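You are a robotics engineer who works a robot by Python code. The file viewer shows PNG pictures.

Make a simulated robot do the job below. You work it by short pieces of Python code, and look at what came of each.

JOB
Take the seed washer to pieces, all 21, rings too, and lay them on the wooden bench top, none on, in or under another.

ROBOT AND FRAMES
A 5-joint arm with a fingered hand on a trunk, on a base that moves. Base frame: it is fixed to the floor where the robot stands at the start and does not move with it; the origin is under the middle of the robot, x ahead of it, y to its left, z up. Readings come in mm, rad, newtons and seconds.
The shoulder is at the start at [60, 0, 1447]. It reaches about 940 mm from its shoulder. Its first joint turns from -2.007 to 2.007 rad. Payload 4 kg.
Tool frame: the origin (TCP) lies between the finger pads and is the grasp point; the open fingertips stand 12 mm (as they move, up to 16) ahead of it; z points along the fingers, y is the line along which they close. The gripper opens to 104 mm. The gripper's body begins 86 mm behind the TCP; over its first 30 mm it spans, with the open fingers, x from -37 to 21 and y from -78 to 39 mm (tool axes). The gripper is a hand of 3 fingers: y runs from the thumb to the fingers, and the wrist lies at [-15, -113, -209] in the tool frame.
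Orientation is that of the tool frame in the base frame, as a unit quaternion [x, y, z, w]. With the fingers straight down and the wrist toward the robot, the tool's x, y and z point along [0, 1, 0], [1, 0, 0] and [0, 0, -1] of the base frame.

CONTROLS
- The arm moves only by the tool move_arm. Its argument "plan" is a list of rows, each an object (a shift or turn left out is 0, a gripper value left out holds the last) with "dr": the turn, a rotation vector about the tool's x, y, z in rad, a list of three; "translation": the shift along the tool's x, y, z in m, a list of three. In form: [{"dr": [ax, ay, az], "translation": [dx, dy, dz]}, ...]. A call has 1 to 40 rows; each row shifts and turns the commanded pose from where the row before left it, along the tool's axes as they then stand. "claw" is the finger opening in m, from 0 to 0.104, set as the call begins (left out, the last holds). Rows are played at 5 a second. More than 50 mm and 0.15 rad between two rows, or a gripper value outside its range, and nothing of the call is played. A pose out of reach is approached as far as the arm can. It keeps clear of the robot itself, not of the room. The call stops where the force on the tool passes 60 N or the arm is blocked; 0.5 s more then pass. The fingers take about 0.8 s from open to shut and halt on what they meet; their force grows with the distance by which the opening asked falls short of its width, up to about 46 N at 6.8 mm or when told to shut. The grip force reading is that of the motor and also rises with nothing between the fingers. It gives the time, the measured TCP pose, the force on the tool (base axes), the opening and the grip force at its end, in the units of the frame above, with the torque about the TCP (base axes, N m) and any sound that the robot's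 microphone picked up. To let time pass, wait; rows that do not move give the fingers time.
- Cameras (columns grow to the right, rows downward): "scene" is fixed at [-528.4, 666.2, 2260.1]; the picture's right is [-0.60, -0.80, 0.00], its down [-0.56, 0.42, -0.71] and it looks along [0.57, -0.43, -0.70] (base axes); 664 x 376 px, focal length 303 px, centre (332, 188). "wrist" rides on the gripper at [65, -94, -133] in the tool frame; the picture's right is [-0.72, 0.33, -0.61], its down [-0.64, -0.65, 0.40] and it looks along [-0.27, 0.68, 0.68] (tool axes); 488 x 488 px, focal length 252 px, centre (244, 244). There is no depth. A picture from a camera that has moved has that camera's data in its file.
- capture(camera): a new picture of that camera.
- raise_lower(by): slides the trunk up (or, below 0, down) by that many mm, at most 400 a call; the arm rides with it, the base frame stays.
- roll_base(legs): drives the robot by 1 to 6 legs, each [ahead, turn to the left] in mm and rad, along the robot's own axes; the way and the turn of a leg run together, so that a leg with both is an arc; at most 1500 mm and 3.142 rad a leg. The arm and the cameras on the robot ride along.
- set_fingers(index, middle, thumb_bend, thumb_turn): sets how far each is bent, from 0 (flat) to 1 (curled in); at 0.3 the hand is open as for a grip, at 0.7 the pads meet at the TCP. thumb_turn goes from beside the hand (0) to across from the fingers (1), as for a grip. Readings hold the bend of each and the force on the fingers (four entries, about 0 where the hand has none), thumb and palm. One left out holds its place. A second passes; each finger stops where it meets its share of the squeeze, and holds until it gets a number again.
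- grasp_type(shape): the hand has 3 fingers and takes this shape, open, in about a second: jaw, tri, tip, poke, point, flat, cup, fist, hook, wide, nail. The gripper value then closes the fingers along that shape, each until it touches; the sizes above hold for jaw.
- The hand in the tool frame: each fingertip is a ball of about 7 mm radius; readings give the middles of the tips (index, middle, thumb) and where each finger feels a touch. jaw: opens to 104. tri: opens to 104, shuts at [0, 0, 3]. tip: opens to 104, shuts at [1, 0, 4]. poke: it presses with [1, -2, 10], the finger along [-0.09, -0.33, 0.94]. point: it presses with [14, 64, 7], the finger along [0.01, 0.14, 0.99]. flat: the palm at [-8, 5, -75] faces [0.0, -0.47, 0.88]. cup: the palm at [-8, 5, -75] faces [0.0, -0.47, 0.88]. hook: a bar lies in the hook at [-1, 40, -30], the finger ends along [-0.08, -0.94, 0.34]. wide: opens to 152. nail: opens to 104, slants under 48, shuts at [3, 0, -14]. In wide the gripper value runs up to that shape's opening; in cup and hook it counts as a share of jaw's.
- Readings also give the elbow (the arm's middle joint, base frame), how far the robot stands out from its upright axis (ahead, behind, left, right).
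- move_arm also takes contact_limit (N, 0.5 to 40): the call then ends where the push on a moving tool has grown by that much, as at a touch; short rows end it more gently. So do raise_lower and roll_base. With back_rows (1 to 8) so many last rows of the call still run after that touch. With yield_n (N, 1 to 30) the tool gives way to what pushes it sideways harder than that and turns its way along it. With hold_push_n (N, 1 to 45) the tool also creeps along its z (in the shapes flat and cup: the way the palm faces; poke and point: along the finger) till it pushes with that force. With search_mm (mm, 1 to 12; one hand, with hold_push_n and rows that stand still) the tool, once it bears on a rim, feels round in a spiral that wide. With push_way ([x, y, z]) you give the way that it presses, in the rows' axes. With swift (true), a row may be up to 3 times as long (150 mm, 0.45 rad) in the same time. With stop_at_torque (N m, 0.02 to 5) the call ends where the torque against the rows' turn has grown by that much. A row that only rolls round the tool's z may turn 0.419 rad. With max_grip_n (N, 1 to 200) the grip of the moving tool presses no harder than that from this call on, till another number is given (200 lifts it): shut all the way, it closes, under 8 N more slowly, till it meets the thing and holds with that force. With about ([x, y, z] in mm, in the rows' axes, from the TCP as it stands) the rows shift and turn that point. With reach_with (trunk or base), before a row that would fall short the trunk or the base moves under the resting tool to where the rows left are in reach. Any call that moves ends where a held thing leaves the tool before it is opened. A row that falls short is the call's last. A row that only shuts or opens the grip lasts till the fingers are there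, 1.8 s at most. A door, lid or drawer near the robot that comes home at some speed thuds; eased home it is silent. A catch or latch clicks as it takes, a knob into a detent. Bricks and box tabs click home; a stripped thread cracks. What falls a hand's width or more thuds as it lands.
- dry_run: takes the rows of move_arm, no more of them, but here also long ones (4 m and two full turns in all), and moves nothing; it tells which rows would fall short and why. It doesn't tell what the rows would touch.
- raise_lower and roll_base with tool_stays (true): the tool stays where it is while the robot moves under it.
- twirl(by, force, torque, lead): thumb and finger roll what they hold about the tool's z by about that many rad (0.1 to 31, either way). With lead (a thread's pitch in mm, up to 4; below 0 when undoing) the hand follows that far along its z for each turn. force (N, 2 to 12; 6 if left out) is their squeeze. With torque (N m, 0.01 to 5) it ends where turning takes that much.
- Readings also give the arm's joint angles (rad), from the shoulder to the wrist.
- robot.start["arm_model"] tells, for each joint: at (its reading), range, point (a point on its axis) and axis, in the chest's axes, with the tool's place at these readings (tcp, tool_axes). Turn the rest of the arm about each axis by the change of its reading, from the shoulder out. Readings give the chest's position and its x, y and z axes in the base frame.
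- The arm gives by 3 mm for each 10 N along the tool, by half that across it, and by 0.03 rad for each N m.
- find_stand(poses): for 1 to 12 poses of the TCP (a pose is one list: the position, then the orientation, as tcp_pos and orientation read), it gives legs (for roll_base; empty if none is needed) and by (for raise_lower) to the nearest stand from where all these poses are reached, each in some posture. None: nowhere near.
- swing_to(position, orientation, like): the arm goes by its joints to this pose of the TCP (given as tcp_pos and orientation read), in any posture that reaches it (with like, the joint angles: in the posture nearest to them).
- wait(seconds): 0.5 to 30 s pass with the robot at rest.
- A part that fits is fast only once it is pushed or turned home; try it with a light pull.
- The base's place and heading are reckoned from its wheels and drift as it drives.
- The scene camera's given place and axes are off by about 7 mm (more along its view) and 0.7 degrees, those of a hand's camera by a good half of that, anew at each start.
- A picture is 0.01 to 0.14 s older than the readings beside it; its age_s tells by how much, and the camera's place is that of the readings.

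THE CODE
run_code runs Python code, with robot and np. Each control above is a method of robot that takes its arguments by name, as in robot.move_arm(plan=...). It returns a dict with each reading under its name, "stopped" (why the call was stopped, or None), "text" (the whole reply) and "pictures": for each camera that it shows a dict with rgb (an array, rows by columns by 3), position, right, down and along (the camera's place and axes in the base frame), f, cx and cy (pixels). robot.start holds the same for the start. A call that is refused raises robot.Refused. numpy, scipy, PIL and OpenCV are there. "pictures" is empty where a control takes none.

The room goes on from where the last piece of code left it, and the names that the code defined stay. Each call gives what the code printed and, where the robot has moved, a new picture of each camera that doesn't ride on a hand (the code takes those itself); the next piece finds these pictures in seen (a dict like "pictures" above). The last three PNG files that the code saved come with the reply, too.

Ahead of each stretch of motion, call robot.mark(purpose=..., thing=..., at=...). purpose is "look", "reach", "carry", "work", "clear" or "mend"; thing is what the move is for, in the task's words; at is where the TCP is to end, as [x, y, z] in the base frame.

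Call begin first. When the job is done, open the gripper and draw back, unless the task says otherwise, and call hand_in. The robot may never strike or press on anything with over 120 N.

Request:
begin()

```text
The code runs in /workdir/runs/start0.
time_s: 0.0
tcp_pos: [275.2, 170.6, 1019.0]
orientation: [0.464, 0.886, 0.001, -0.003]
contact_force: [-0.5, 0.0, 0.6]
ft_torque: [0.02, 0.01, 0.0]
gripper_width: 103.7
grip_force: 0.0
shape: jaw
bend: [0.3, 0.3, 0.3, 0.97]
finger forces: [0.0, 0.0, 0.0, 0.1, 0.0, 0.0]
fingertips: [[5.7, 58.1, 3.5], [-10.5, 58.5, 5.0], [-0.9, -58.9, 2.9]]
joint angles: [-0.613, 1.173, 0.0, 2.559, 0.0, -1.236, 0.01]
elbow: [330.4, 189.8, 1542.2]
trunk travel left (down, up): [-960.0, 30.0]
robot x, y, heading: [-3.3, -3.2, 0.001]
stands out: [411.0, 286.0, 326.0, 326.0]
chest position: [0.2, 0.2, 1446.2]
chest axes: [[1.0, 0.0, 0.0], [0.0, 1.0, -0.0002], [0.0, 0.0002, 1.0]]
at 0 s; pictures: scene
```

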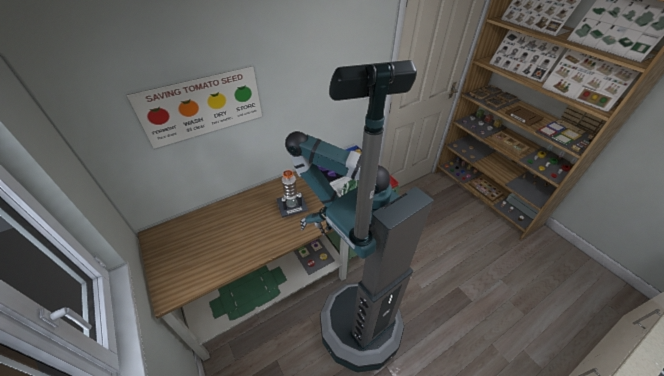

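```python
from PIL import Image
import numpy as np, json
print({k:(v if k!='pictures' else list(v)) for k,v in robot.start.items()})
s=robot.capture(camera='scene'); w=robot.capture(camera='wrist')
def save(rgb,name,scale=1,box=None):
    im=Image.fromarray(rgb)
    if box: im=im.crop(box)
    im=im.resize((int(im.width*scale),int(im.height*scale)),Image.LANCZOS); im.save(name)
ps=s['pictures']['scene']; pw=w['pictures']['wrist']
save(ps['rgb'],'s.png',6,(240,140,400,260))
save(pw['rgb'],'w.png',2)
print({k:v for k,v in pw.items() if k!='rgb'})
print({k:v for k,v in ps.items() if k!='rgb'})
```

```text
{'stopped': None, 'text': 'time_s: 0.0\ntcp_pos: [275.2, 170.6, 1019.0]\norientation: [0.464, 0.886, 0.001, -0.003]\ncontact_force: [-0.5, 0.0, 0.6]\nft_torque: [0.02, 0.01, 0.0]\ngripper_width: 103.7\ngrip_force: 0.0\nshape: jaw\nbend: [0.3, 0.3, 0.3, 0.97]\nfinger forces: [0.0, 0.0, 0.0, 0.1, 0.0, 0.0]\nfingertips: [[5.7, 58.1, 3.5], [-10.5, 58.5, 5.0], [-0.9, -58.9, 2.9]]\njoint angles: [-0.613, 1.173, 0.0, 2.559, 0.0, -1.236, 0.01]\nelbow: [330.4, 189.8, 1542.2]\ntrunk travel left (down, up): [-960.0, 30.0]\nrobot x, y, heading: [-3.3, -3.2, 0.001]\nstands out: [411.0, 286.0, 326.0, 326.0]\nchest position: [0.2, 0.2, 1446.2]\nchest axes: [[1.0, 0.0, 0.0], [0.0, 1.0, -0.0002], [0.0, 0.0002, 1.0]]', 'time_s': 0.0, 'tcp_pos': [275.2, 170.6, 1019.0], 'orientation': [0.464, 0.886, 0.001, -0.003], 'contact_force': [-0.5, 0.0, 0.6], 'ft_torque': [0.02, 0.01, 0.0], 'gripper_width': 103.7, 'grip_force': 0.0, 'shape': 'jaw', 'bend': [0.3, 0.3, 0.3, 0.97], 'finger forces': [0.0, 0.0, 0.0, 0.1, 0.0, 0.0], 'fingertips': [[5.7, 58.1, 3.5], [-10.5, 58.5, 5.0], [-0.9, -58.9, 2.9]], 'joint angles': [-0.613, 1.173, 0.0, 2.559, 0.0, -1.236, 0.01], 'elbow': [330.4, 189.8, 1542.2], 'trunk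 travel left (down, up)': [-960.0, 30.0], 'robot x, y, heading': [-3.3, -3.2, 0.001], 'stands out': [411.0, 286.0, 326.0, 326.0], 'chest position': [0.2, 0.2, 1446.2], 'chest axes': [[1.0, 0.0, 0.0], [0.0, 1.0, -0.0002], [0.0, 0.0002, 1.0]], 'pictures': ['scene', 'wrist'], 'arm_model': {'at': [-0.61209, 1.17234, 0.0, 2.55935, 0.0, -1.23587, 0.00995], 'range': [[-1.95477, 1.95477], [-0.31416, 2.70526], [0.0, 0.0], [0.03491, 2.56563], [0.0, 0.0], [-2.00713, 2.00713], [-3.00197, 3.00197]], 'point': [[60.0, -0.2, -99.9], [60.0, -0.2, 0.1], [136.8, 53.7, 39.6], [327.8, 187.8, 97.3], [301.6, 169.4, -17.8], [191.7, 92.3, -218.2], [226.2, 116.5, -274.1]], 'axis': [[0.0, 0.0002, -1.0], [-0.5746, 0.8184, 0.0001], [0.0, 0.0, 0.0], [-0.5746, 0.8184, 0.0001], [0.0, 0.0, 0.0], [-0.5746, 0.8184, 0.0001], [0.4926, 0.3459, -0.7986]], 'slides': [False, False, False, False, False, False, False], 'tcp': [275.8, 170.3, -427.3], 'tool_axes': [[-0.568, 0.823, 0.0061], [0.823, 0.568, 0.0001], [-0.0034, 0.0051, -1.0]]}}
{'position': array([ 163.3,  172. , 1151.8]), 'right': array([ 0.6788, -0.4099,  0.6093]), 'down': array([-0.1745, -0.896 , -0.4083]), 'along': array([ 0.7132,  0.1708, -0.6797]), 'f': 251.5, 'cx': 244.0, 'cy': 244.0, 'age_s': 0.036}
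{'position': array([-528.4,  666.2, 2260.1]), 'right': array([-0.5963, -0.8027,  0.    ]), 'down': array([-0.5622,  0.4177, -0.7138]), 'along': array([ 0.573 , -0.4257, -0.7004]), 'f': 302.8, 'cx': 332.0, 'cy': 188.0, 'age_s': 0.027}
at 0 s; pictures: s.png, w.png
```

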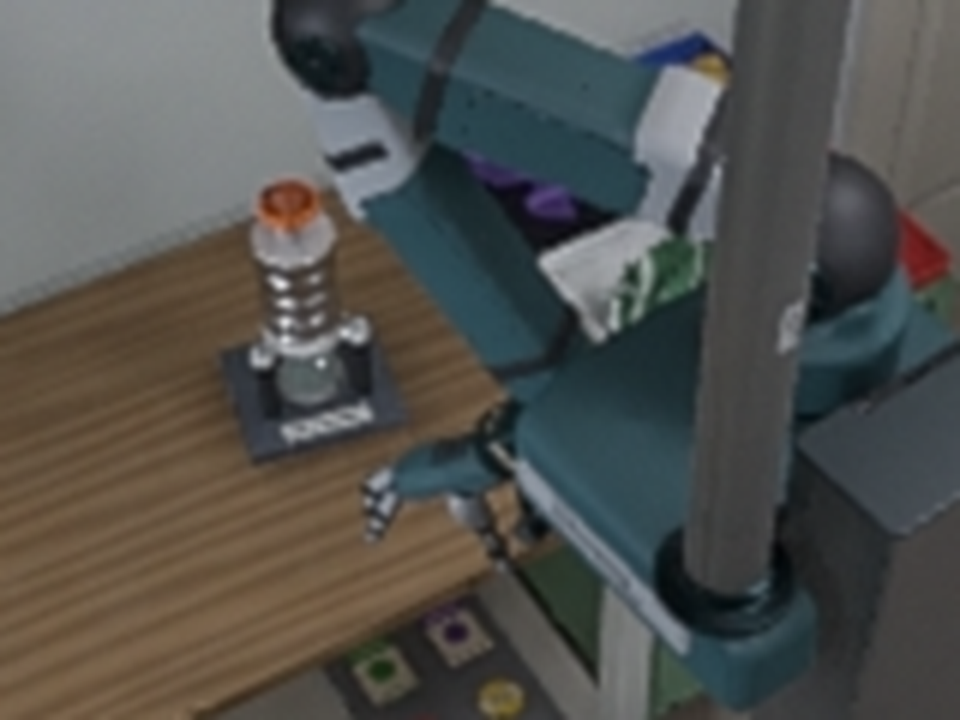

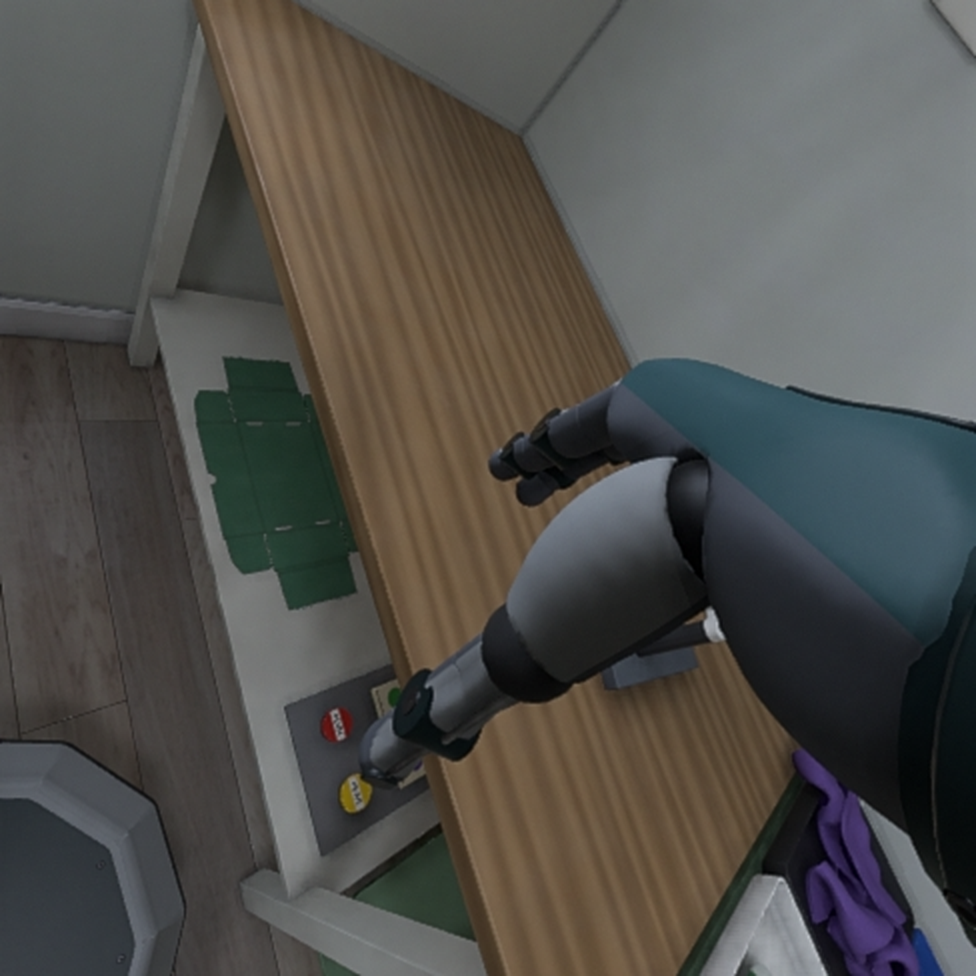

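```python
from scipy.spatial.transform import Rotation as Rot
def ray(p,u,v):
    d=np.array(p['along'])+np.array(p['right'])*(u-p['cx'])/p['f']+np.array(p['down'])*(v-p['cy'])/p['f']
    return np.array(p['position'],float),d/np.linalg.norm(d)
def onz(p,u,v,z):
    o,d=ray(p,u,v); return o+d*(z-o[2])/d[2]
def proj(p,X):
    r=np.array(X,float)-p['position']; z=r@p['along']
    return np.stack([p['cx']+p['f']*(r@p['right'])/z,p['cy']+p['f']*(r@p['down'])/z],-1)
def tri(obs):
    A=np.zeros((3,3));b=np.zeros(3);rs=[]
    for p,u,v in obs:
        o,d=ray(p,u,v);M=np.eye(3)-np.outer(d,d);A+=M;b+=M@o;rs.append((o,M))
    X=np.linalg.solve(A,b)
    return X,[round(float(np.linalg.norm(M@(X-o))),1) for o,M in rs]
np.set_printoptions(precision=1,suppress=True)
print(tri([(ps,137,232),(pw,261,67.5)]))
print(tri([(ps,240+252/6,140+460/6),(pw,302,344)]))
print(tri([(ps,240+410/6,140+420/6),(pw,302,344)]))
for z in (760,780,800,820,850):
    print(z,[onz(ps,*uv,z) for uv in [(137,232),(153,317),(282,216.5),(308,210),(276.5,199),(325,232)]])
# average of several stills
acc=np.mean([robot.capture(camera='scene')['pictures']['scene']['rgb'].astype(float) for i in range(8)],0)
S0=acc.astype(np.uint8)
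save(S0,'s.png',14,(262,160,322,225))
save(S0,'s2.png',4,(120,130,400,376))
```

```text
(array([1051. ,  943.5,  802.3]), [5.7, 5.7])
(array([821.8,  26.5, 575.7]), [81.9, 81.9])
(array([640.3,  -0.2, 737.2]), [6.4, 6.4])
760 [array([1104.5,  949.6,  760. ]), array([ 496.1, 1004.8,  760. ]), array([680.4, 170.1, 760. ]), array([627. ,   4.7, 760. ]), array([838.6, 122.2, 760. ]), array([413.9,  19.9, 760. ])]
780 [array([1082.7,  945.8,  780. ]), array([ 482.4, 1000.3,  780. ]), array([664.3, 176.7, 780. ]), array([611.6,  13.5, 780. ]), array([820.3, 129.5, 780. ]), array([401.3,  28.5, 780. ])]
800 [array([1061. ,  942.1,  800. ]), array([468.7, 995.8, 800. ]), array([648.2, 183.3, 800. ]), array([596.2,  22.3, 800. ]), array([802.1, 136.7, 800. ]), array([388.7,  37.1, 800. ])]
820 [array([1039.2,  938.3,  820. ]), array([455.1, 991.3, 820. ]), array([632.1, 190. , 820. ]), array([580.8,  31.1, 820. ]), array([783.9, 144. , 820. ]), array([376.2,  45.7, 820. ])]
850 [array([1006.5,  932.6,  850. ]), array([434.6, 984.5, 850. ]), array([607.9, 199.9, 850. ]), array([557.7,  44.4, 850. ]), array([756.6, 154.8, 850. ]), array([357.3,  58.7, 850. ])]
at 0 s; pictures: s.png, s2.png
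```

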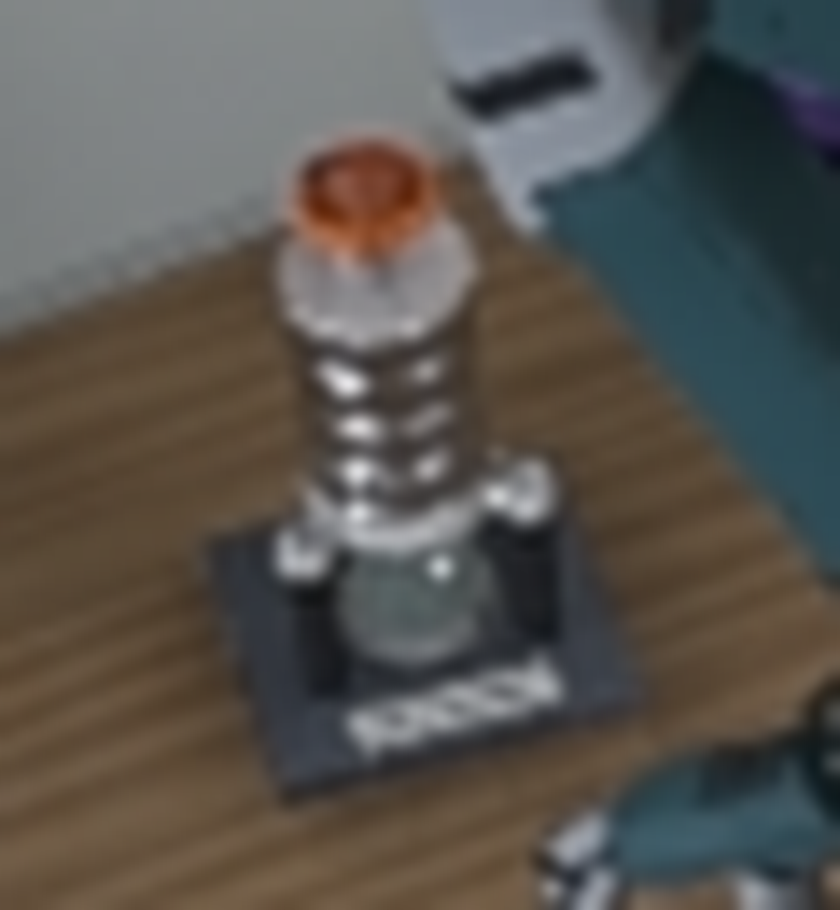

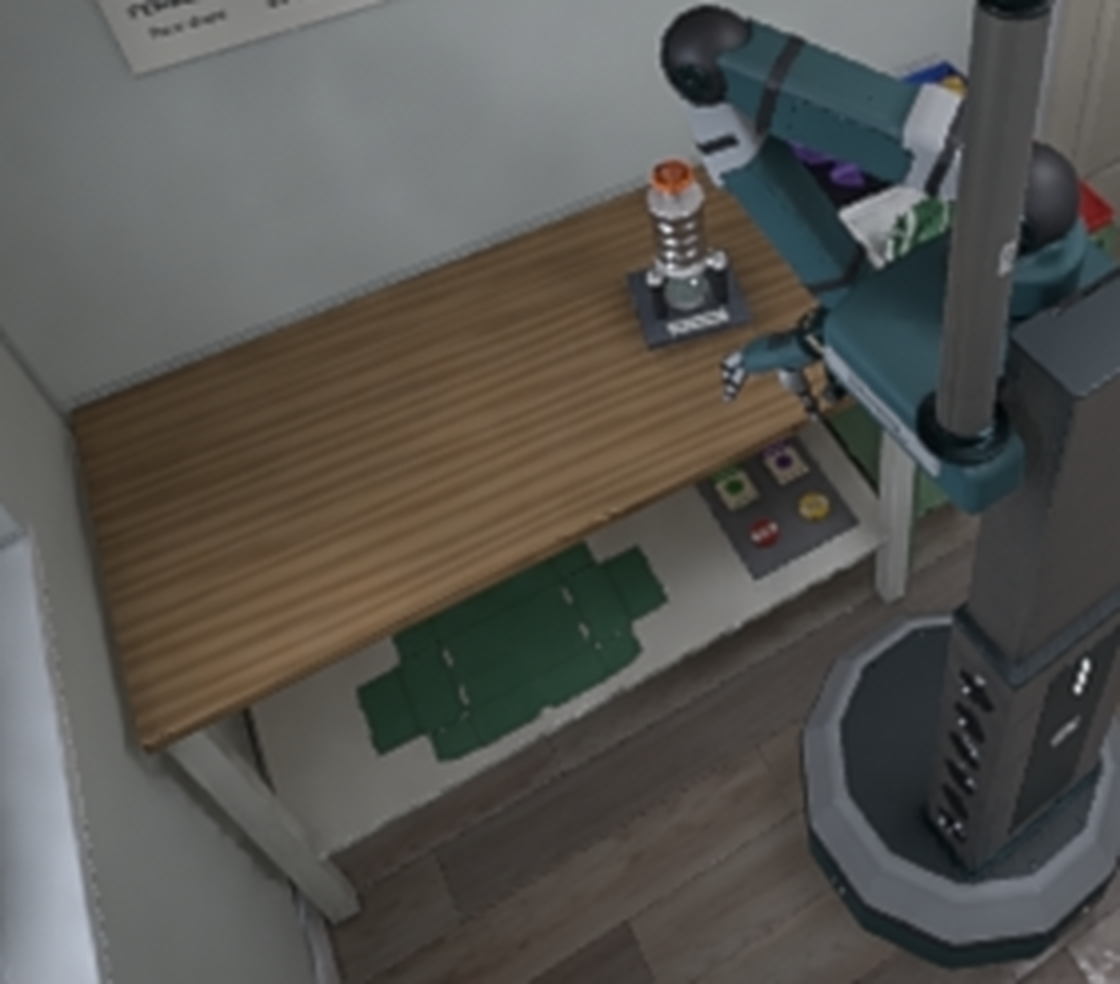

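```python
print([onz(pw,u/2,v/2,800) for u,v in [(522,135),(205,0),(800,765),(680,976),(505,976),(410,670),(605,688),(700,668)]])
c=onz(ps,262+420/14,160+610/14,815); print('c',c)
for z in (1050,1080,1100,1120,1140): print(z,onz(ps,262+367/14,160+185/14,z))
AM=robot.start['arm_model']
q_at=np.array(AM['at']); PT=np.array(AM['point']); AX=np.array(AM['axis']); T0=np.array(AM['tcp']); R0=np.array(AM['tool_axes']).T
R0=Rot.from_matrix(R0).as_matrix()
JI=[0,1,3,5,6]; RNG=np.array(AM['range'])
def fk_chest(q):
    R=np.eye(3); t=np.zeros(3)
    for i in JI:
        a=AX[i]/np.linalg.norm(AX[i]); Ri=Rot.from_rotvec(a*(q[i]-q_at[i])).as_matrix()
        t=t+R@(PT[i]-Ri@PT[i]); R=R@Ri
    return R@T0+t, R@R0
last=robot.wait(seconds=0.5) if False else w
print({k:v for k,v in last.items() if k not in('pictures','text')})
print(R0.T@AX[6], R0.T@(PT[5]-T0), R0.T@(PT[6]-T0), np.linalg.norm(PT[3]-PT[1]), np.linalg.norm(PT[5]-PT[3]))
```

```text
[array([1044.4,  943.5,  800. ]), array([444.4, 885.7, 800. ]), array([ 856.8, -213.4,  800. ]), array([ 498.3, -184.7,  800. ]), array([352.3, -65.5, 800. ]), array([371.2, 137.7, 800. ]), array([566. ,  30.9, 800. ]), array([742.5, -27.5, 800. ])]
c [692.7  81.6 815. ]
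1050 [ 720.1   66.1 1050. ]
1080 [ 689.2   81.  1080. ]
1100 [ 668.5   90.9 1100. ]
1120 [ 647.9  100.9 1120. ]
1140 [ 627.3  110.8 1140. ]
{'stopped': None, 'taken': ''}
[-0.   0.6  0.8] [ -15.1 -113.5 -209.2] [ -15.2  -71.4 -153.3] 341.33367838524225 356.62825182534266
at 0 s; pictures: none, as the robot has not moved
```

```python
RD=np.array([[0,1,0],[1,0,0],[0,0,-1.]])
AROLL=R0.T@AX[6]; AROLL/=np.linalg.norm(AROLL); AROLL=np.array([0,AROLL[1],AROLL[2]]);AROLL/=np.linalg.norm(AROLL)
WT=np.array([-15.1,-113.5,-209.2])
ST=dict(robot.start)
def upd(r):
    global ST
    if 'tcp_pos' in r: ST=r
    return r
def cur(): return np.array(ST['tcp_pos'],float),Rot.from_quat(ST['orientation']).as_matrix()
def shoulder():
    ax=np.array(ST['chest axes']); return np.array(ST['chest position'])+ax[0]*60
def Rz(a): return Rot.from_rotvec([0,0,a]).as_matrix()
def Ry(a): return Rot.from_rotvec([0,a,0]).as_matrix()
def ori(p,pitch=0,roll=0,S=None):
    # pitch>0 : fingers swing forward (away from robot)
    if S is None: S=shoulder()
    L=Ry(-pitch)@RD@Rot.from_rotvec(AROLL*roll).as_matrix()
    off=(L@WT)[1]; d=np.array(p[:2],float)-S[:2]
    yaw=np.arctan2(d[1],d[0])+np.arcsin(off/np.linalg.norm(d))
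    return Rz(yaw)@L
def pr_of(p,R):
    S=shoulder(); W=p+R@WT; yaw=np.arctan2(W[1]-S[1],W[0]-S[0])
    L=Rz(-yaw)@R; a=L@AROLL; a0=RD@AROLL
    pitch=np.arctan2(a[0],-a[2])-np.arctan2(a0[0],-a0[2])
    Q=(Ry(-pitch)@RD).T@L
    return pitch, Rot.from_matrix(Q).as_rotvec()@AROLL
def rows_from(poses,start=None):
    p,R=start or cur(); rows=[]
    for p2,R2 in poses:
        rows.append({'translation':(R.T@(p2-p)/1000).tolist(),'dr':Rot.from_matrix(R.T@R2).as_rotvec().tolist()}); p,R=p2,R2
    return rows
def path(wps,step=45,astep=0.13,blend=30,ease=True):
    p,R=cur(); pt,rl=pr_of(p,R)
    P=[np.r_[p,pt,rl]]+[np.r_[np.array(w,float),[0,0]][:5] for w in wps]
    W=np.array([1,1,1,step/astep,step/astep])
    pts=[P[0]]
    for i in range(1,len(P)-1):
        a,b,c=P[i-1],P[i],P[i+1]; la=np.linalg.norm((b-a)*W); lc=np.linalg.norm((c-b)*W)
        r=min(blend,la*0.5,lc*0.5)
        if r<1e-3: pts.append(b); continue
        s=b+(a-b)*r/la; e=b+(c-b)*r/lc
        for t in np.linspace(0,1,9): pts.append((1-t)**2*s+2*t*(1-t)*b+t*t*e)
    pts.append(P[-1]); pts=np.array(pts)
    sl=np.r_[0,np.cumsum(np.linalg.norm(np.diff(pts,axis=0)*W,axis=1))]+np.arange(len(pts))*1e-9
    n=max(1,int(np.ceil(sl[-1]/step)))
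    while True:
        if ease and n>=2:
            w_=np.ones(n+1); w_[0]=0.6; w_[-1]=0.4; ts=np.cumsum(w_)/w_.sum()
        else: ts=np.arange(1,n+1)/n
        Q=np.stack([np.interp(ts*sl[-1],sl,pts[:,k]) for k in range(5)],1)
        poses=[(q[:3],ori(q[:3],q[3],q[4])) for q in Q]
        rows=rows_from(poses)
        if all(np.linalg.norm(r['translation'])<0.0495 and np.linalg.norm(r['dr'])<0.148 for r in rows): return rows
        n+=1
def brief(r):
    ks=['time_s','stopped','tcp_pos','contact_force','ft_torque','gripper_width','grip_force','finger forces']
    print({k:r.get(k) for k in ks})
def go(wps,step=45,blend=30,quiet=False,ease=True,**kw):
    rows=path(wps,step=step,blend=blend,ease=ease)
    while rows:
        r=upd(robot.move_arm(plan=rows[:40],**kw)); rows=rows[40:]
        if r['stopped']: break
    if not quiet or r['stopped']: brief(r)
    return r
PICS={}
def shot(name,cam='wrist',n=3):
    L=[robot.capture(camera=cam)['pictures'][cam] for i in range(n+1)][1:]
    p=dict(L[-1]); p['rgb']=np.mean([l['rgb'].astype(float) for l in L],0).round().astype(np.uint8); PICS[name]=p; return p
print(pr_of(*cur()))
rows=path([(540,-10,1010)])
print(robot.dry_run(plan=rows)['text'])
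robot.mark(purpose='look',thing='seed washer',at=[540,-10,1010])
r=go([(540,-10,1010)]); print(r['text'])
p=shot('a'); save(p['rgb'],'w.png',2)
```

```text
(np.float64(-0.00098594880951286), np.float64(0.009768497757985141))
every row is in reach
fingertips at the last pose, as now bent (base frame): [[599.0, -8.0, 1008.0], [599.0, -25.0, 1007.0], [482.0, -7.0, 1009.0]]
{'time_s': 2.8, 'stopped': None, 'tcp_pos': [541.1, -11.2, 1011.0], 'contact_force': [-0.6, 0.7, -0.3], 'ft_torque': [0.01, 0.03, 0.01], 'gripper_width': 103.7, 'grip_force': 0.0, 'finger forces': [0.0, 0.0, 0.0, 0.1, 0.0, 0.1]}
time_s: 2.8
tcp_pos: [541.1, -11.2, 1011.0]
orientation: [0.726, 0.688, 0.0, 0.0]
contact_force: [-0.6, 0.7, -0.3]
ft_torque: [0.01, 0.03, 0.01]
gripper_width: 103.7
grip_force: 0.0
shape: jaw
bend: [0.3, 0.3, 0.3, 0.97]
finger forces: [0.0, 0.0, 0.0, 0.1, 0.0, 0.1]
fingertips: [[5.7, 58.1, 3.5], [-10.5, 58.5, 5.0], [-0.9, -58.9, 2.9]]
joint angles: [0.056, 1.079, 0.0, 2.025, 0.0, -0.607, 0.0]
elbow: [376.7, -16.1, 1575.6]
joints allow a turn about the tool's z of: [0.0, 0.0]
trunk travel left (down, up): [-960.0, 30.0]
robot x, y, heading: [-3.3, -3.2, 0.001]
stands out: [617.0, 286.0, 326.0, 326.0]
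chest position: [0.2, 0.2, 1446.2]
chest axes: [[1.0, 0.0, 0.0], [0.0, 1.0, -0.0001], [0.0, 0.0001, 1.0]]
at 3 s; pictures: scene, w.png
```

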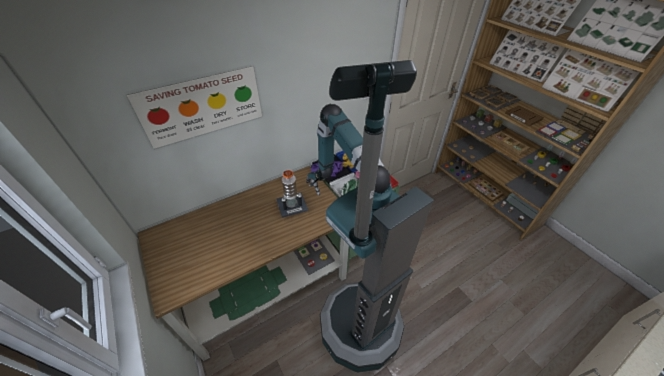

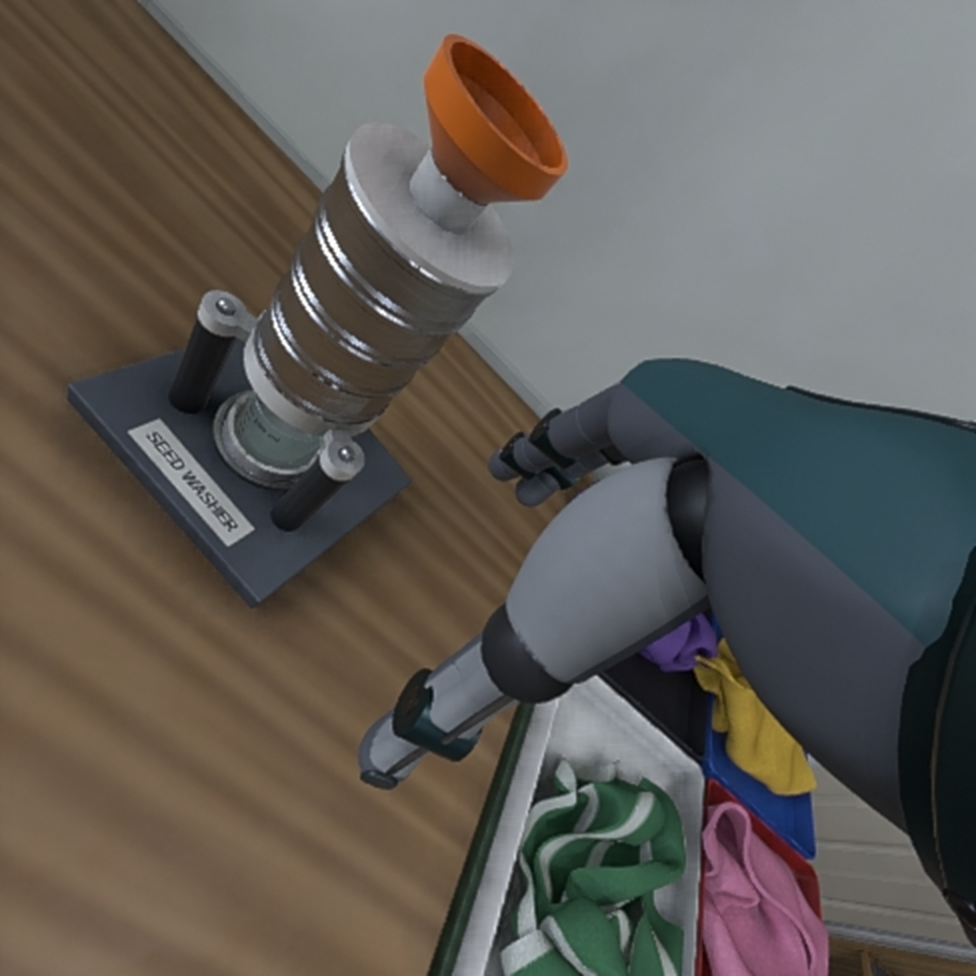

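```python
import cv2
def view(p,X,span,size=1000,name=None,up=(0,0,1),gamma=1.0):
    o=np.array(p['position'],float); a=np.array(X,float)-o; D=np.linalg.norm(a); a/=D
    r=np.cross(a,up); r/=np.linalg.norm(r); d=np.cross(a,r); f=size*D/span
    u,v=np.meshgrid(np.arange(size)+.5,np.arange(size)+.5)
    dirs=a+((u-size/2)/f)[...,None]*r+((v-size/2)/f)[...,None]*d
    uv=proj(p,o+dirs)-0.5
    im=cv2.remap(p['rgb'],uv[...,0].astype(np.float32),uv[...,1].astype(np.float32),cv2.INTER_CUBIC)
    if gamma!=1: im=(255*(im/255.)**gamma).astype(np.uint8)
    q=dict(position=o,right=r,down=d,along=a,f=f,cx=size/2,cy=size/2,rgb=im)
    if name: Image.fromarray(im).save(name)
    return q
p=shot('a',n=8)
va=view(p,(685,70,950),330,1100,'v1.png',gamma=0.8)
vb=view(p,(680,70,860),200,1100,'v2.png',gamma=0.7)
vc=view(p,(680,70,1030),160,1100,'v3.png',gamma=0.8)
```

```text
at 3 s; pictures: v1.png, v2.png, v3.png
```

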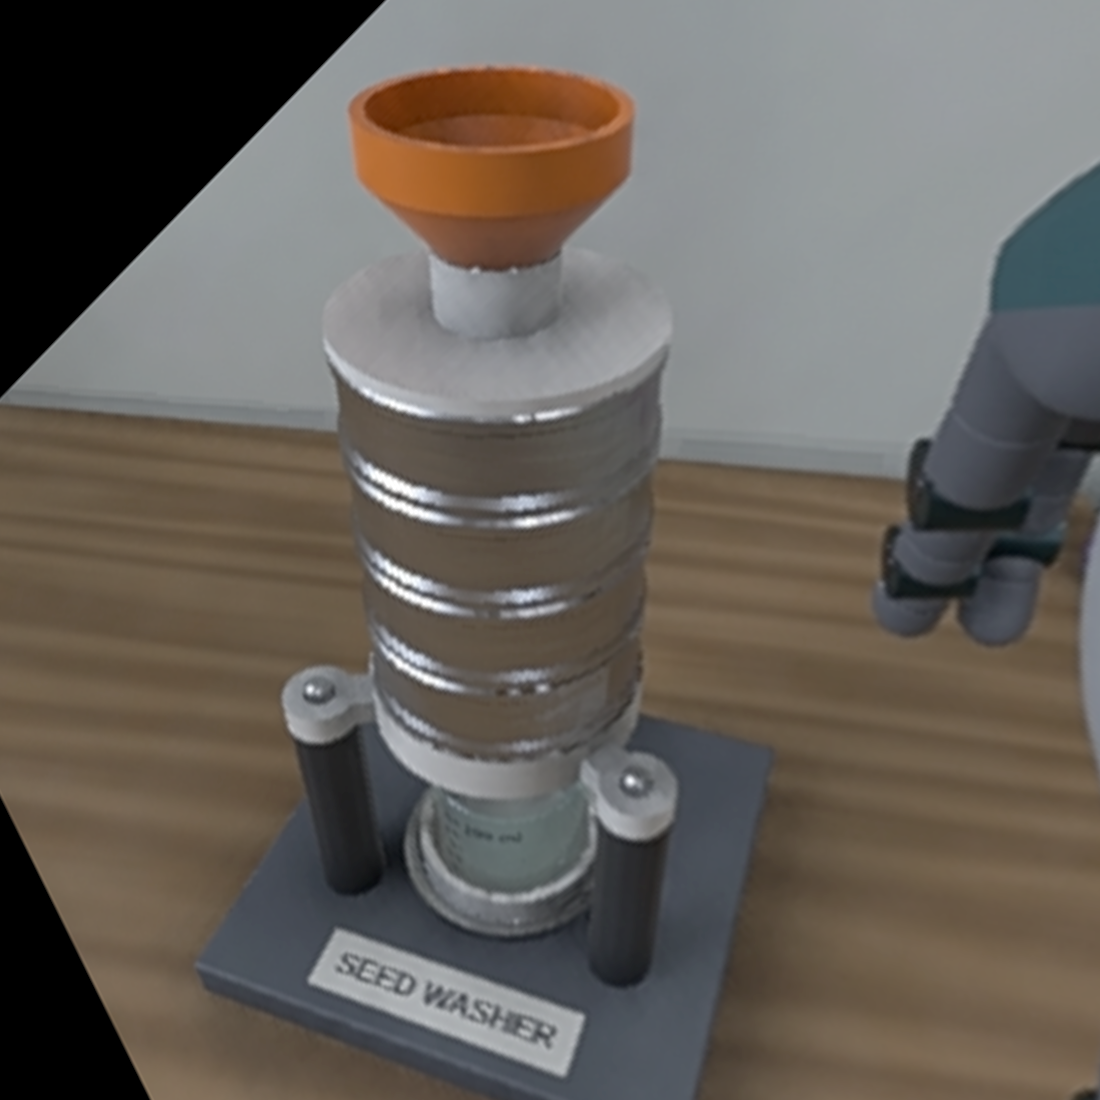

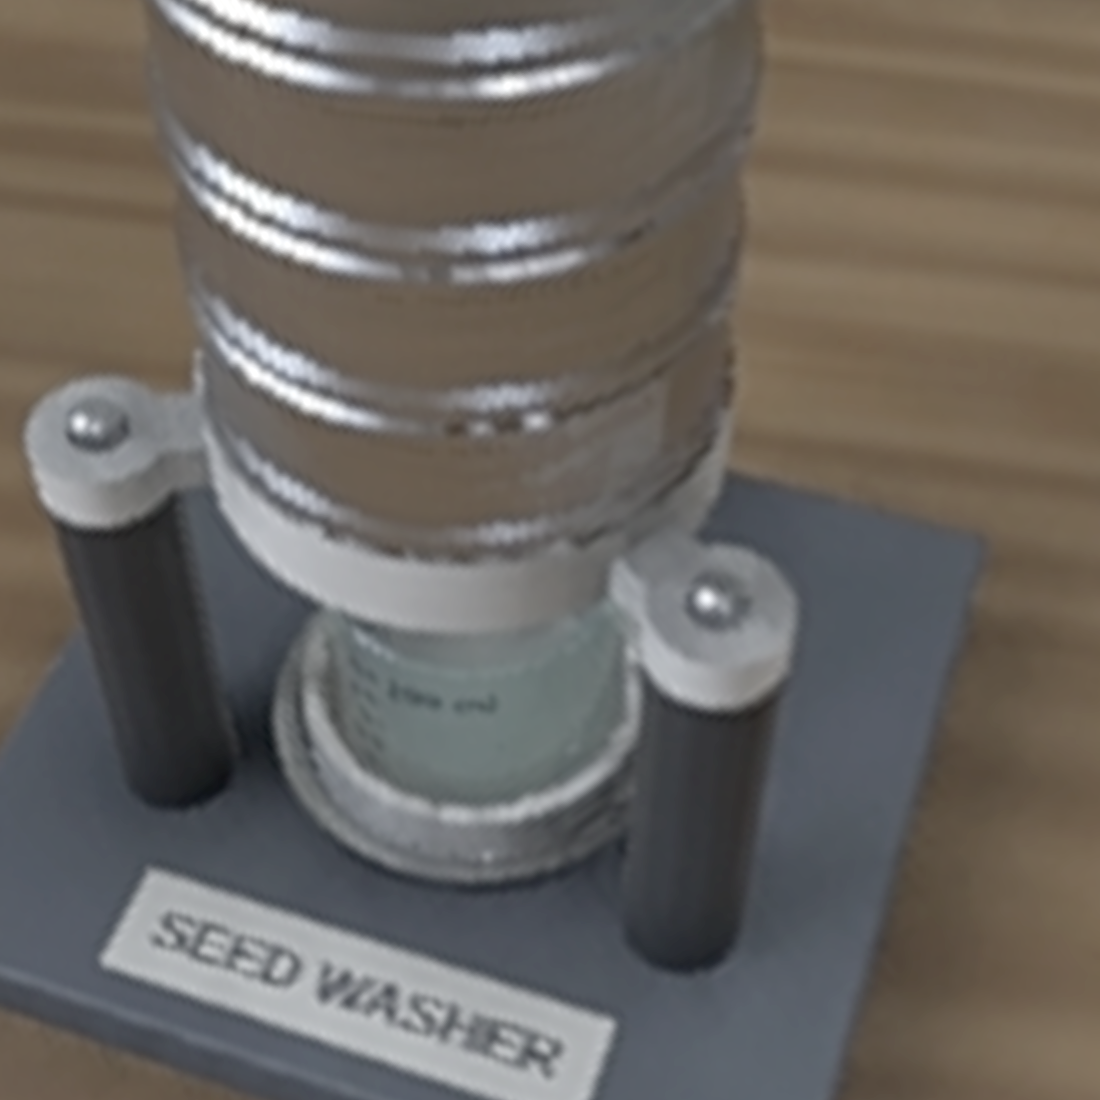

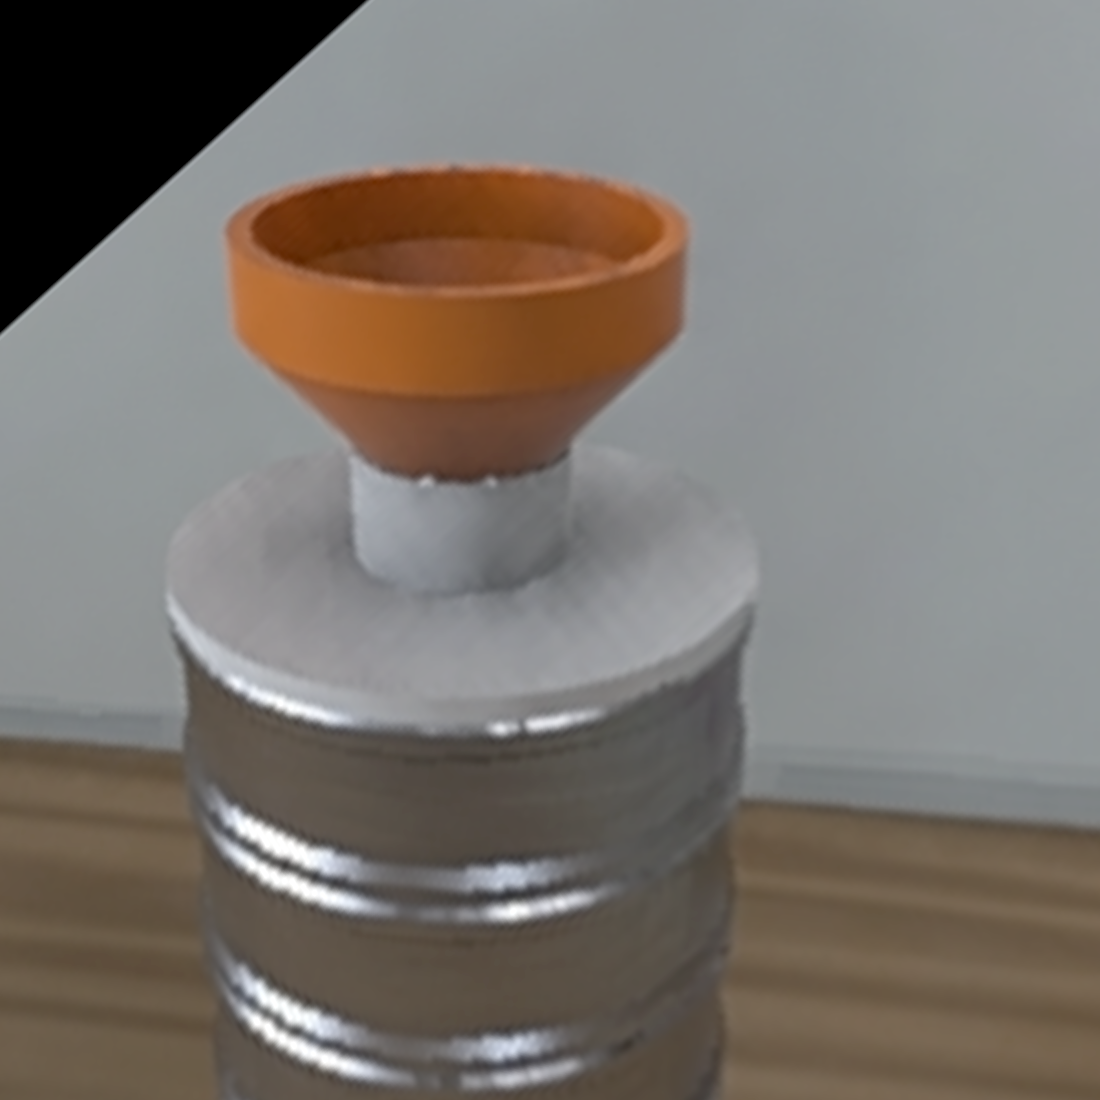

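```python
pa=PICS['a']
print('corner bottom',tri([(pw,303,344.5),(pa,127,303)]))
print('funnel',tri([(vc,457,230),(ps,262+367/14,160+185/14)]))
print('pinL',tri([(vb,97,425),(ps,262+300/14,160+552/14)]),'pinR',tri([(vb,715,600),(ps,262+522/14,160+490/14)]))
print('corner FL',tri([(va,197,966),(ps,262+283/14,160+795/14)]))
def circ(c,r,z,n=90):
    t=np.linspace(0,2*np.pi,n); return np.stack([c[0]+r*np.cos(t),c[1]+r*np.sin(t),np.full(n,z)],1)
def overlay(v,circs,name,pts=()):
    im=v['rgb'].copy()
    for c,r,z in circs:
        for u in proj(v,circ(c,r,z)): cv2.circle(im,(int(u[0]),int(u[1])),1,(0,255,0),-1)
    for X in pts:
        u=proj(v,X); cv2.drawMarker(im,(int(u[0]),int(u[1])),(255,0,255),cv2.MARKER_CROSS,14,1)
    Image.fromarray(im).save(name)
from scipy.optimize import least_squares
def fitcirc(obs,z=None,r=None,x0=None):
    # obs: list of (view,[(u,v),...])
    def un(x):
        x=list(x); c=x[:2]; k=2
        rr=r
        if r is None: rr=x[k];k+=1
        zz=z if z is not None else x[k]
        return c,rr,zz
    def res(x):
        c,rr,zz=un(x); out=[]
        for v,pts in obs:
            C=proj(v,circ(c,rr,zz,1500)); s=np.linalg.norm(np.r_[c,zz]-v['position'])/v['f']
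            for u in pts:
                d=np.linalg.norm(C-np.array(u),axis=1); i=min(max(d.argmin(),1),len(C)-2); t=C[i+1]-C[i-1]; t/=np.linalg.norm(t)
                e=np.array(u)-C[i]; out.append((e[0]*t[1]-e[1]*t[0])*s)
        return out
    v,pts=obs[0]; zz=z if z is not None else x0[3]
    if x0 is None:
        P=np.array([onz(v,*u,zz) for u in pts]); c=P.mean(0)[:2]; x0=[c[0],c[1],np.linalg.norm(P[:,:2]-c,axis=1).mean(),zz]
    x=list(x0[:2])+([] if r is not None else [x0[2]])+([] if z is not None else [x0[3]])
    s=least_squares(res,x,diff_step=None,x_scale=1.0); c,rr,zz=un(s.x)
    return np.array([c[0],c[1],rr,zz]),np.round(s.fun,1)
for z in (805,810,815,820):
    C=[onz(pa,u/2,v/2,z) for u,v in [(68,388),(256,598),(410,478)]]
    print(z,C,(C[0]+C[2])/2,np.linalg.norm(C[0]-C[1]),np.linalg.norm(C[1]-C[2]))
for z in (1075,1080,1085): print(fitcirc([(vc,[(226,232),(457,166),(690,228),(457,296),(300,281),(620,277),(320,181),(600,180)])],z=z))
for z in (1020,1025,1030): print(fitcirc([(vc,[(166,575),(760,570),(460,698),(250,660),(680,655),(260,470),(670,468)])],z=z))
```

```text
corner bottom (array([575.7,  25.6, 792. ]), [0.7, 0.7])
funnel (array([ 691. ,   81.7, 1076.1]), [2.5, 2.5])
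pinL (array([672.2, 143.4, 904.9]), [4.3, 4.3]) pinR (array([643. ,  44.3, 905.4]), [6.6, 6.6])
corner FL (array([624.4, 188.8, 818.4]), [5.1, 5.1])
805 [array([624.1, 190.8, 805. ]), array([575.7,  28.1, 805. ]), array([733.2, -19.9, 805. ])] [678.6  85.5 805. ] 169.72406179992416 164.5762394654241
810 [array([621.5, 188.8, 810. ]), array([573.9,  28.6, 810. ]), array([729. , -18.7, 810. ])] [675.3  85.1 810. ] 167.2214952738268 162.14957713181423
815 [array([619. , 186.9, 815. ]), array([572.1,  29. , 815. ]), array([724.9, -17.5, 815. ])] [671.9  84.7 815. ] 164.71892874772942 159.72291479820422
820 [array([616.5, 185. , 820. ]), array([570.2,  29.5, 820. ]), array([720.7, -16.3, 820. ])] [668.6  84.3 820. ] 162.21636222163204 157.29625246459443
(array([ 691.6,   83.3,   32.2, 1075. ]), array([-0.1, -0.1, -0. ,  0.1,  0.1, -0.1, -0. ,  0.2]))
(array([ 674.2,   81.6,   29.9, 1080. ]), array([-0. , -0.1, -0. ,  0.1,  0.1, -0.1, -0. ,  0.2]))
(array([ 656.9,   79.9,   27.6, 1085. ]), array([-0. , -0.1, -0. ,  0.1,  0.1, -0.1, -0. ,  0.2]))
(array([ 701.1,   84.4,   46.7, 1020. ]), array([-0.1,  0. ,  0.1,  0.3, -0.4, -0.3,  0.4]))
(array([ 691. ,   83.4,   44.8, 1025. ]), array([-0.1,  0. ,  0.1,  0.3, -0.3, -0.3,  0.4]))
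(array([ 681. ,   82.4,   42.9, 1030. ]), array([-0.1,  0. ,  0.1,  0.3, -0.3, -0.3,  0.4]))
at 3 s; pictures: none, as the robot has not moved
```

```python
robot.mark(purpose='reach',thing='funnel of the seed washer',at=[675,83,1074])
r=go([(565,10,1110),(672,80,1128)],blend=60,claw=0.09)
p=shot('b',n=6); save(p['rgb'],'w.png',2)
vd=view(p,(675,83,1050),170,1100,'v1.png',gamma=0.8)
print(ST['fingertips'],ST['chest position'],p['position'])
```

```text
{'time_s': 4.3, 'stopped': None, 'tcp_pos': [669.8, 78.7, 1127.2], 'contact_force': [0.0, 0.5, -0.7], 'ft_torque': [0.01, -0.03, 0.0], 'gripper_width': 89.2, 'grip_force': 0.2, 'finger forces': [0.0, 0.1, 0.0, 0.0, 0.1, 0.1]}
[[5.9, 52.0, 3.1], [-11.1, 52.2, 3.8], [0.0, -53.3, 2.3]] [0.3, 0.2, 1446.2] [ 570.2  135.  1260.9]
at 4 s; pictures: scene, w.png, v1.png
```

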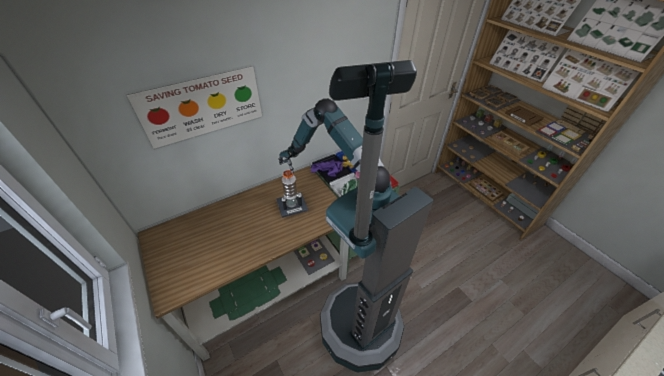

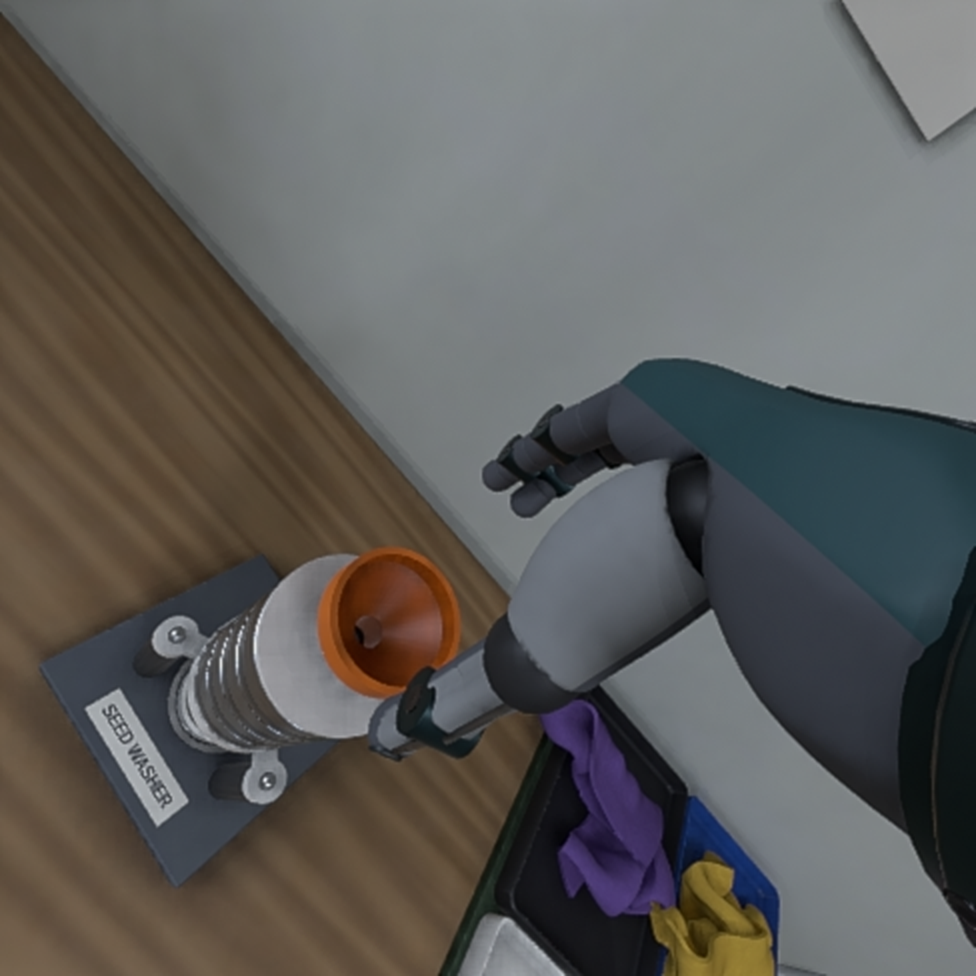

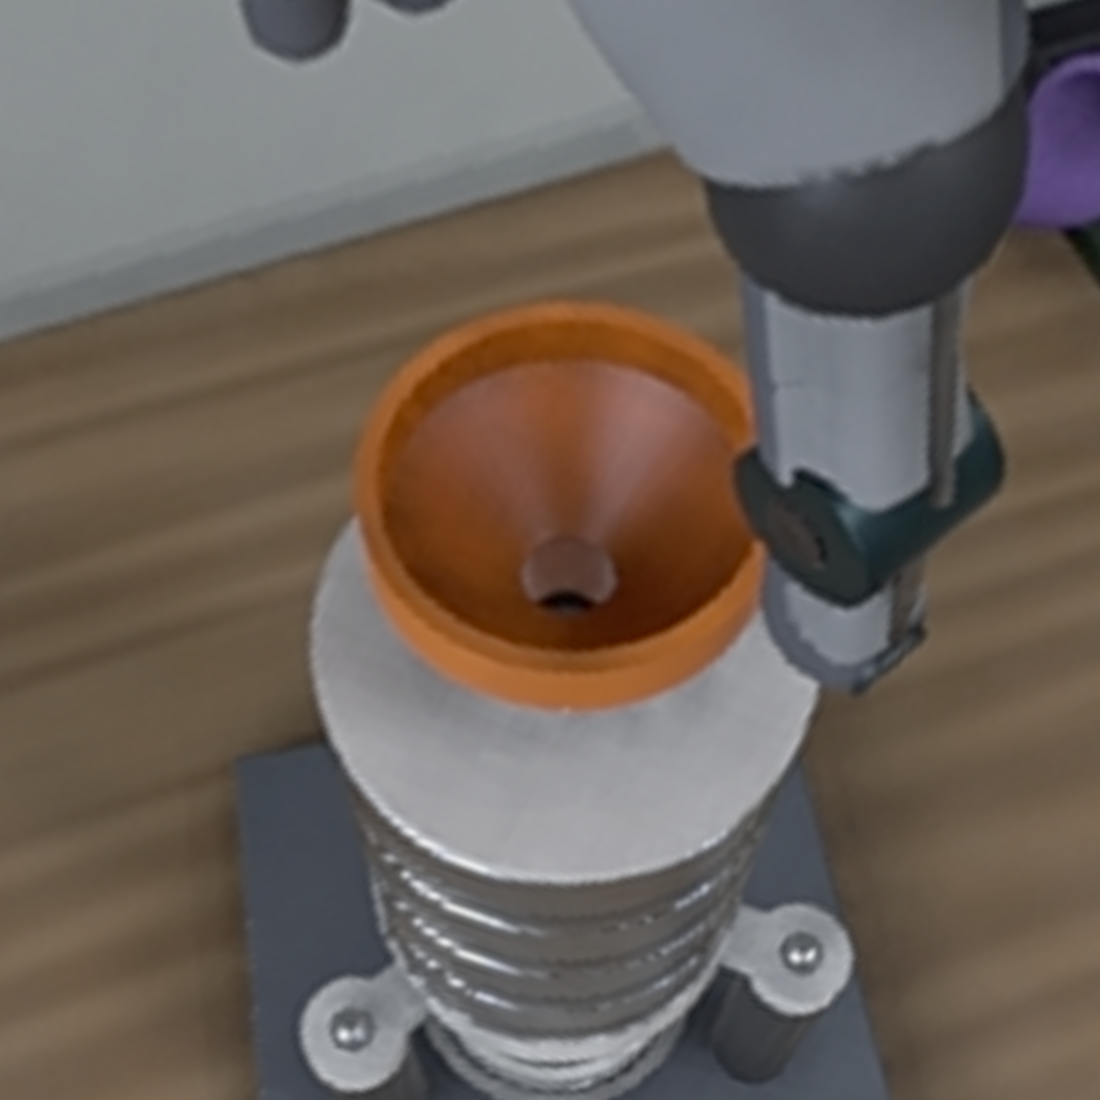

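```python
pb=PICS['b']
fun=fitcirc([(vc,[(226,232),(457,166),(690,228),(457,296),(300,281),(620,277),(320,181),(600,180)]),(vd,[(356,480),(570,299),(430,345),(700,336),(570,671),(450,637),(690,637)])],x0=[675,83,30,1080]);print(fun)
lid=fitcirc([(vc,[(166,575),(760,570),(460,698),(250,660),(680,655),(260,470),(670,468)]),(vd,[(311,640),(560,880),(400,828),(720,832),(815,715),(345,530)])],x0=[675,83,42,1030]);print(lid)
print('pinL',tri([(vb,97,425),(vd,351,1028)]),'pinR',tri([(vb,715,600),(vd,801,953)]))
print('FL',tri([(pa,34,194),(pb,20.5,332.5)]),'FR',tri([(pa,128,299),(pb,88,442)]))
p_,R_=cur()
tips=[p_+R_@np.array(t) for t in ST['fingertips']]
ve=view(pb,p_,190,1100,up=(0,0,1),gamma=0.7)
im=ve['rgb'].copy()
for t in tips:
    u=proj(ve,t); rr=7*ve['f']/((t-ve['position'])@ve['along']); cv2.circle(im,(int(u[0]),int(u[1])),int(rr),(0,255,0),1)
Image.fromarray(im).save('v1.png')
```

```text
(array([ 668.9,   81.9,   29.4, 1081.3]), array([ 0.9, -0.2, -0.8,  0.4,  0.6, -0.1,  0.1, -0.1, -0.5,  0.2,  0. ,
        0.7, -0.5, -0.6,  0.5]))
(array([ 668.3,   82.3,   41.3, 1036.3]), array([ 1.9, -0.4,  0.5,  1.3, -0.3,  0.5,  0.3, -0.5, -1.1, -1.9,  0.1,
        0.5,  0. ]))
pinL (array([655.5, 139.7, 916.3]), [1.4, 1.4]) pinR (array([625.8,  44.9, 916.7]), [0.9, 0.9])
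FL (array([617.7, 187.1, 816.6]), [1.0, 1.0]) FR (array([569.7,  30.1, 821. ]), [0.5, 0.5])
at 4 s; pictures: v1.png
```

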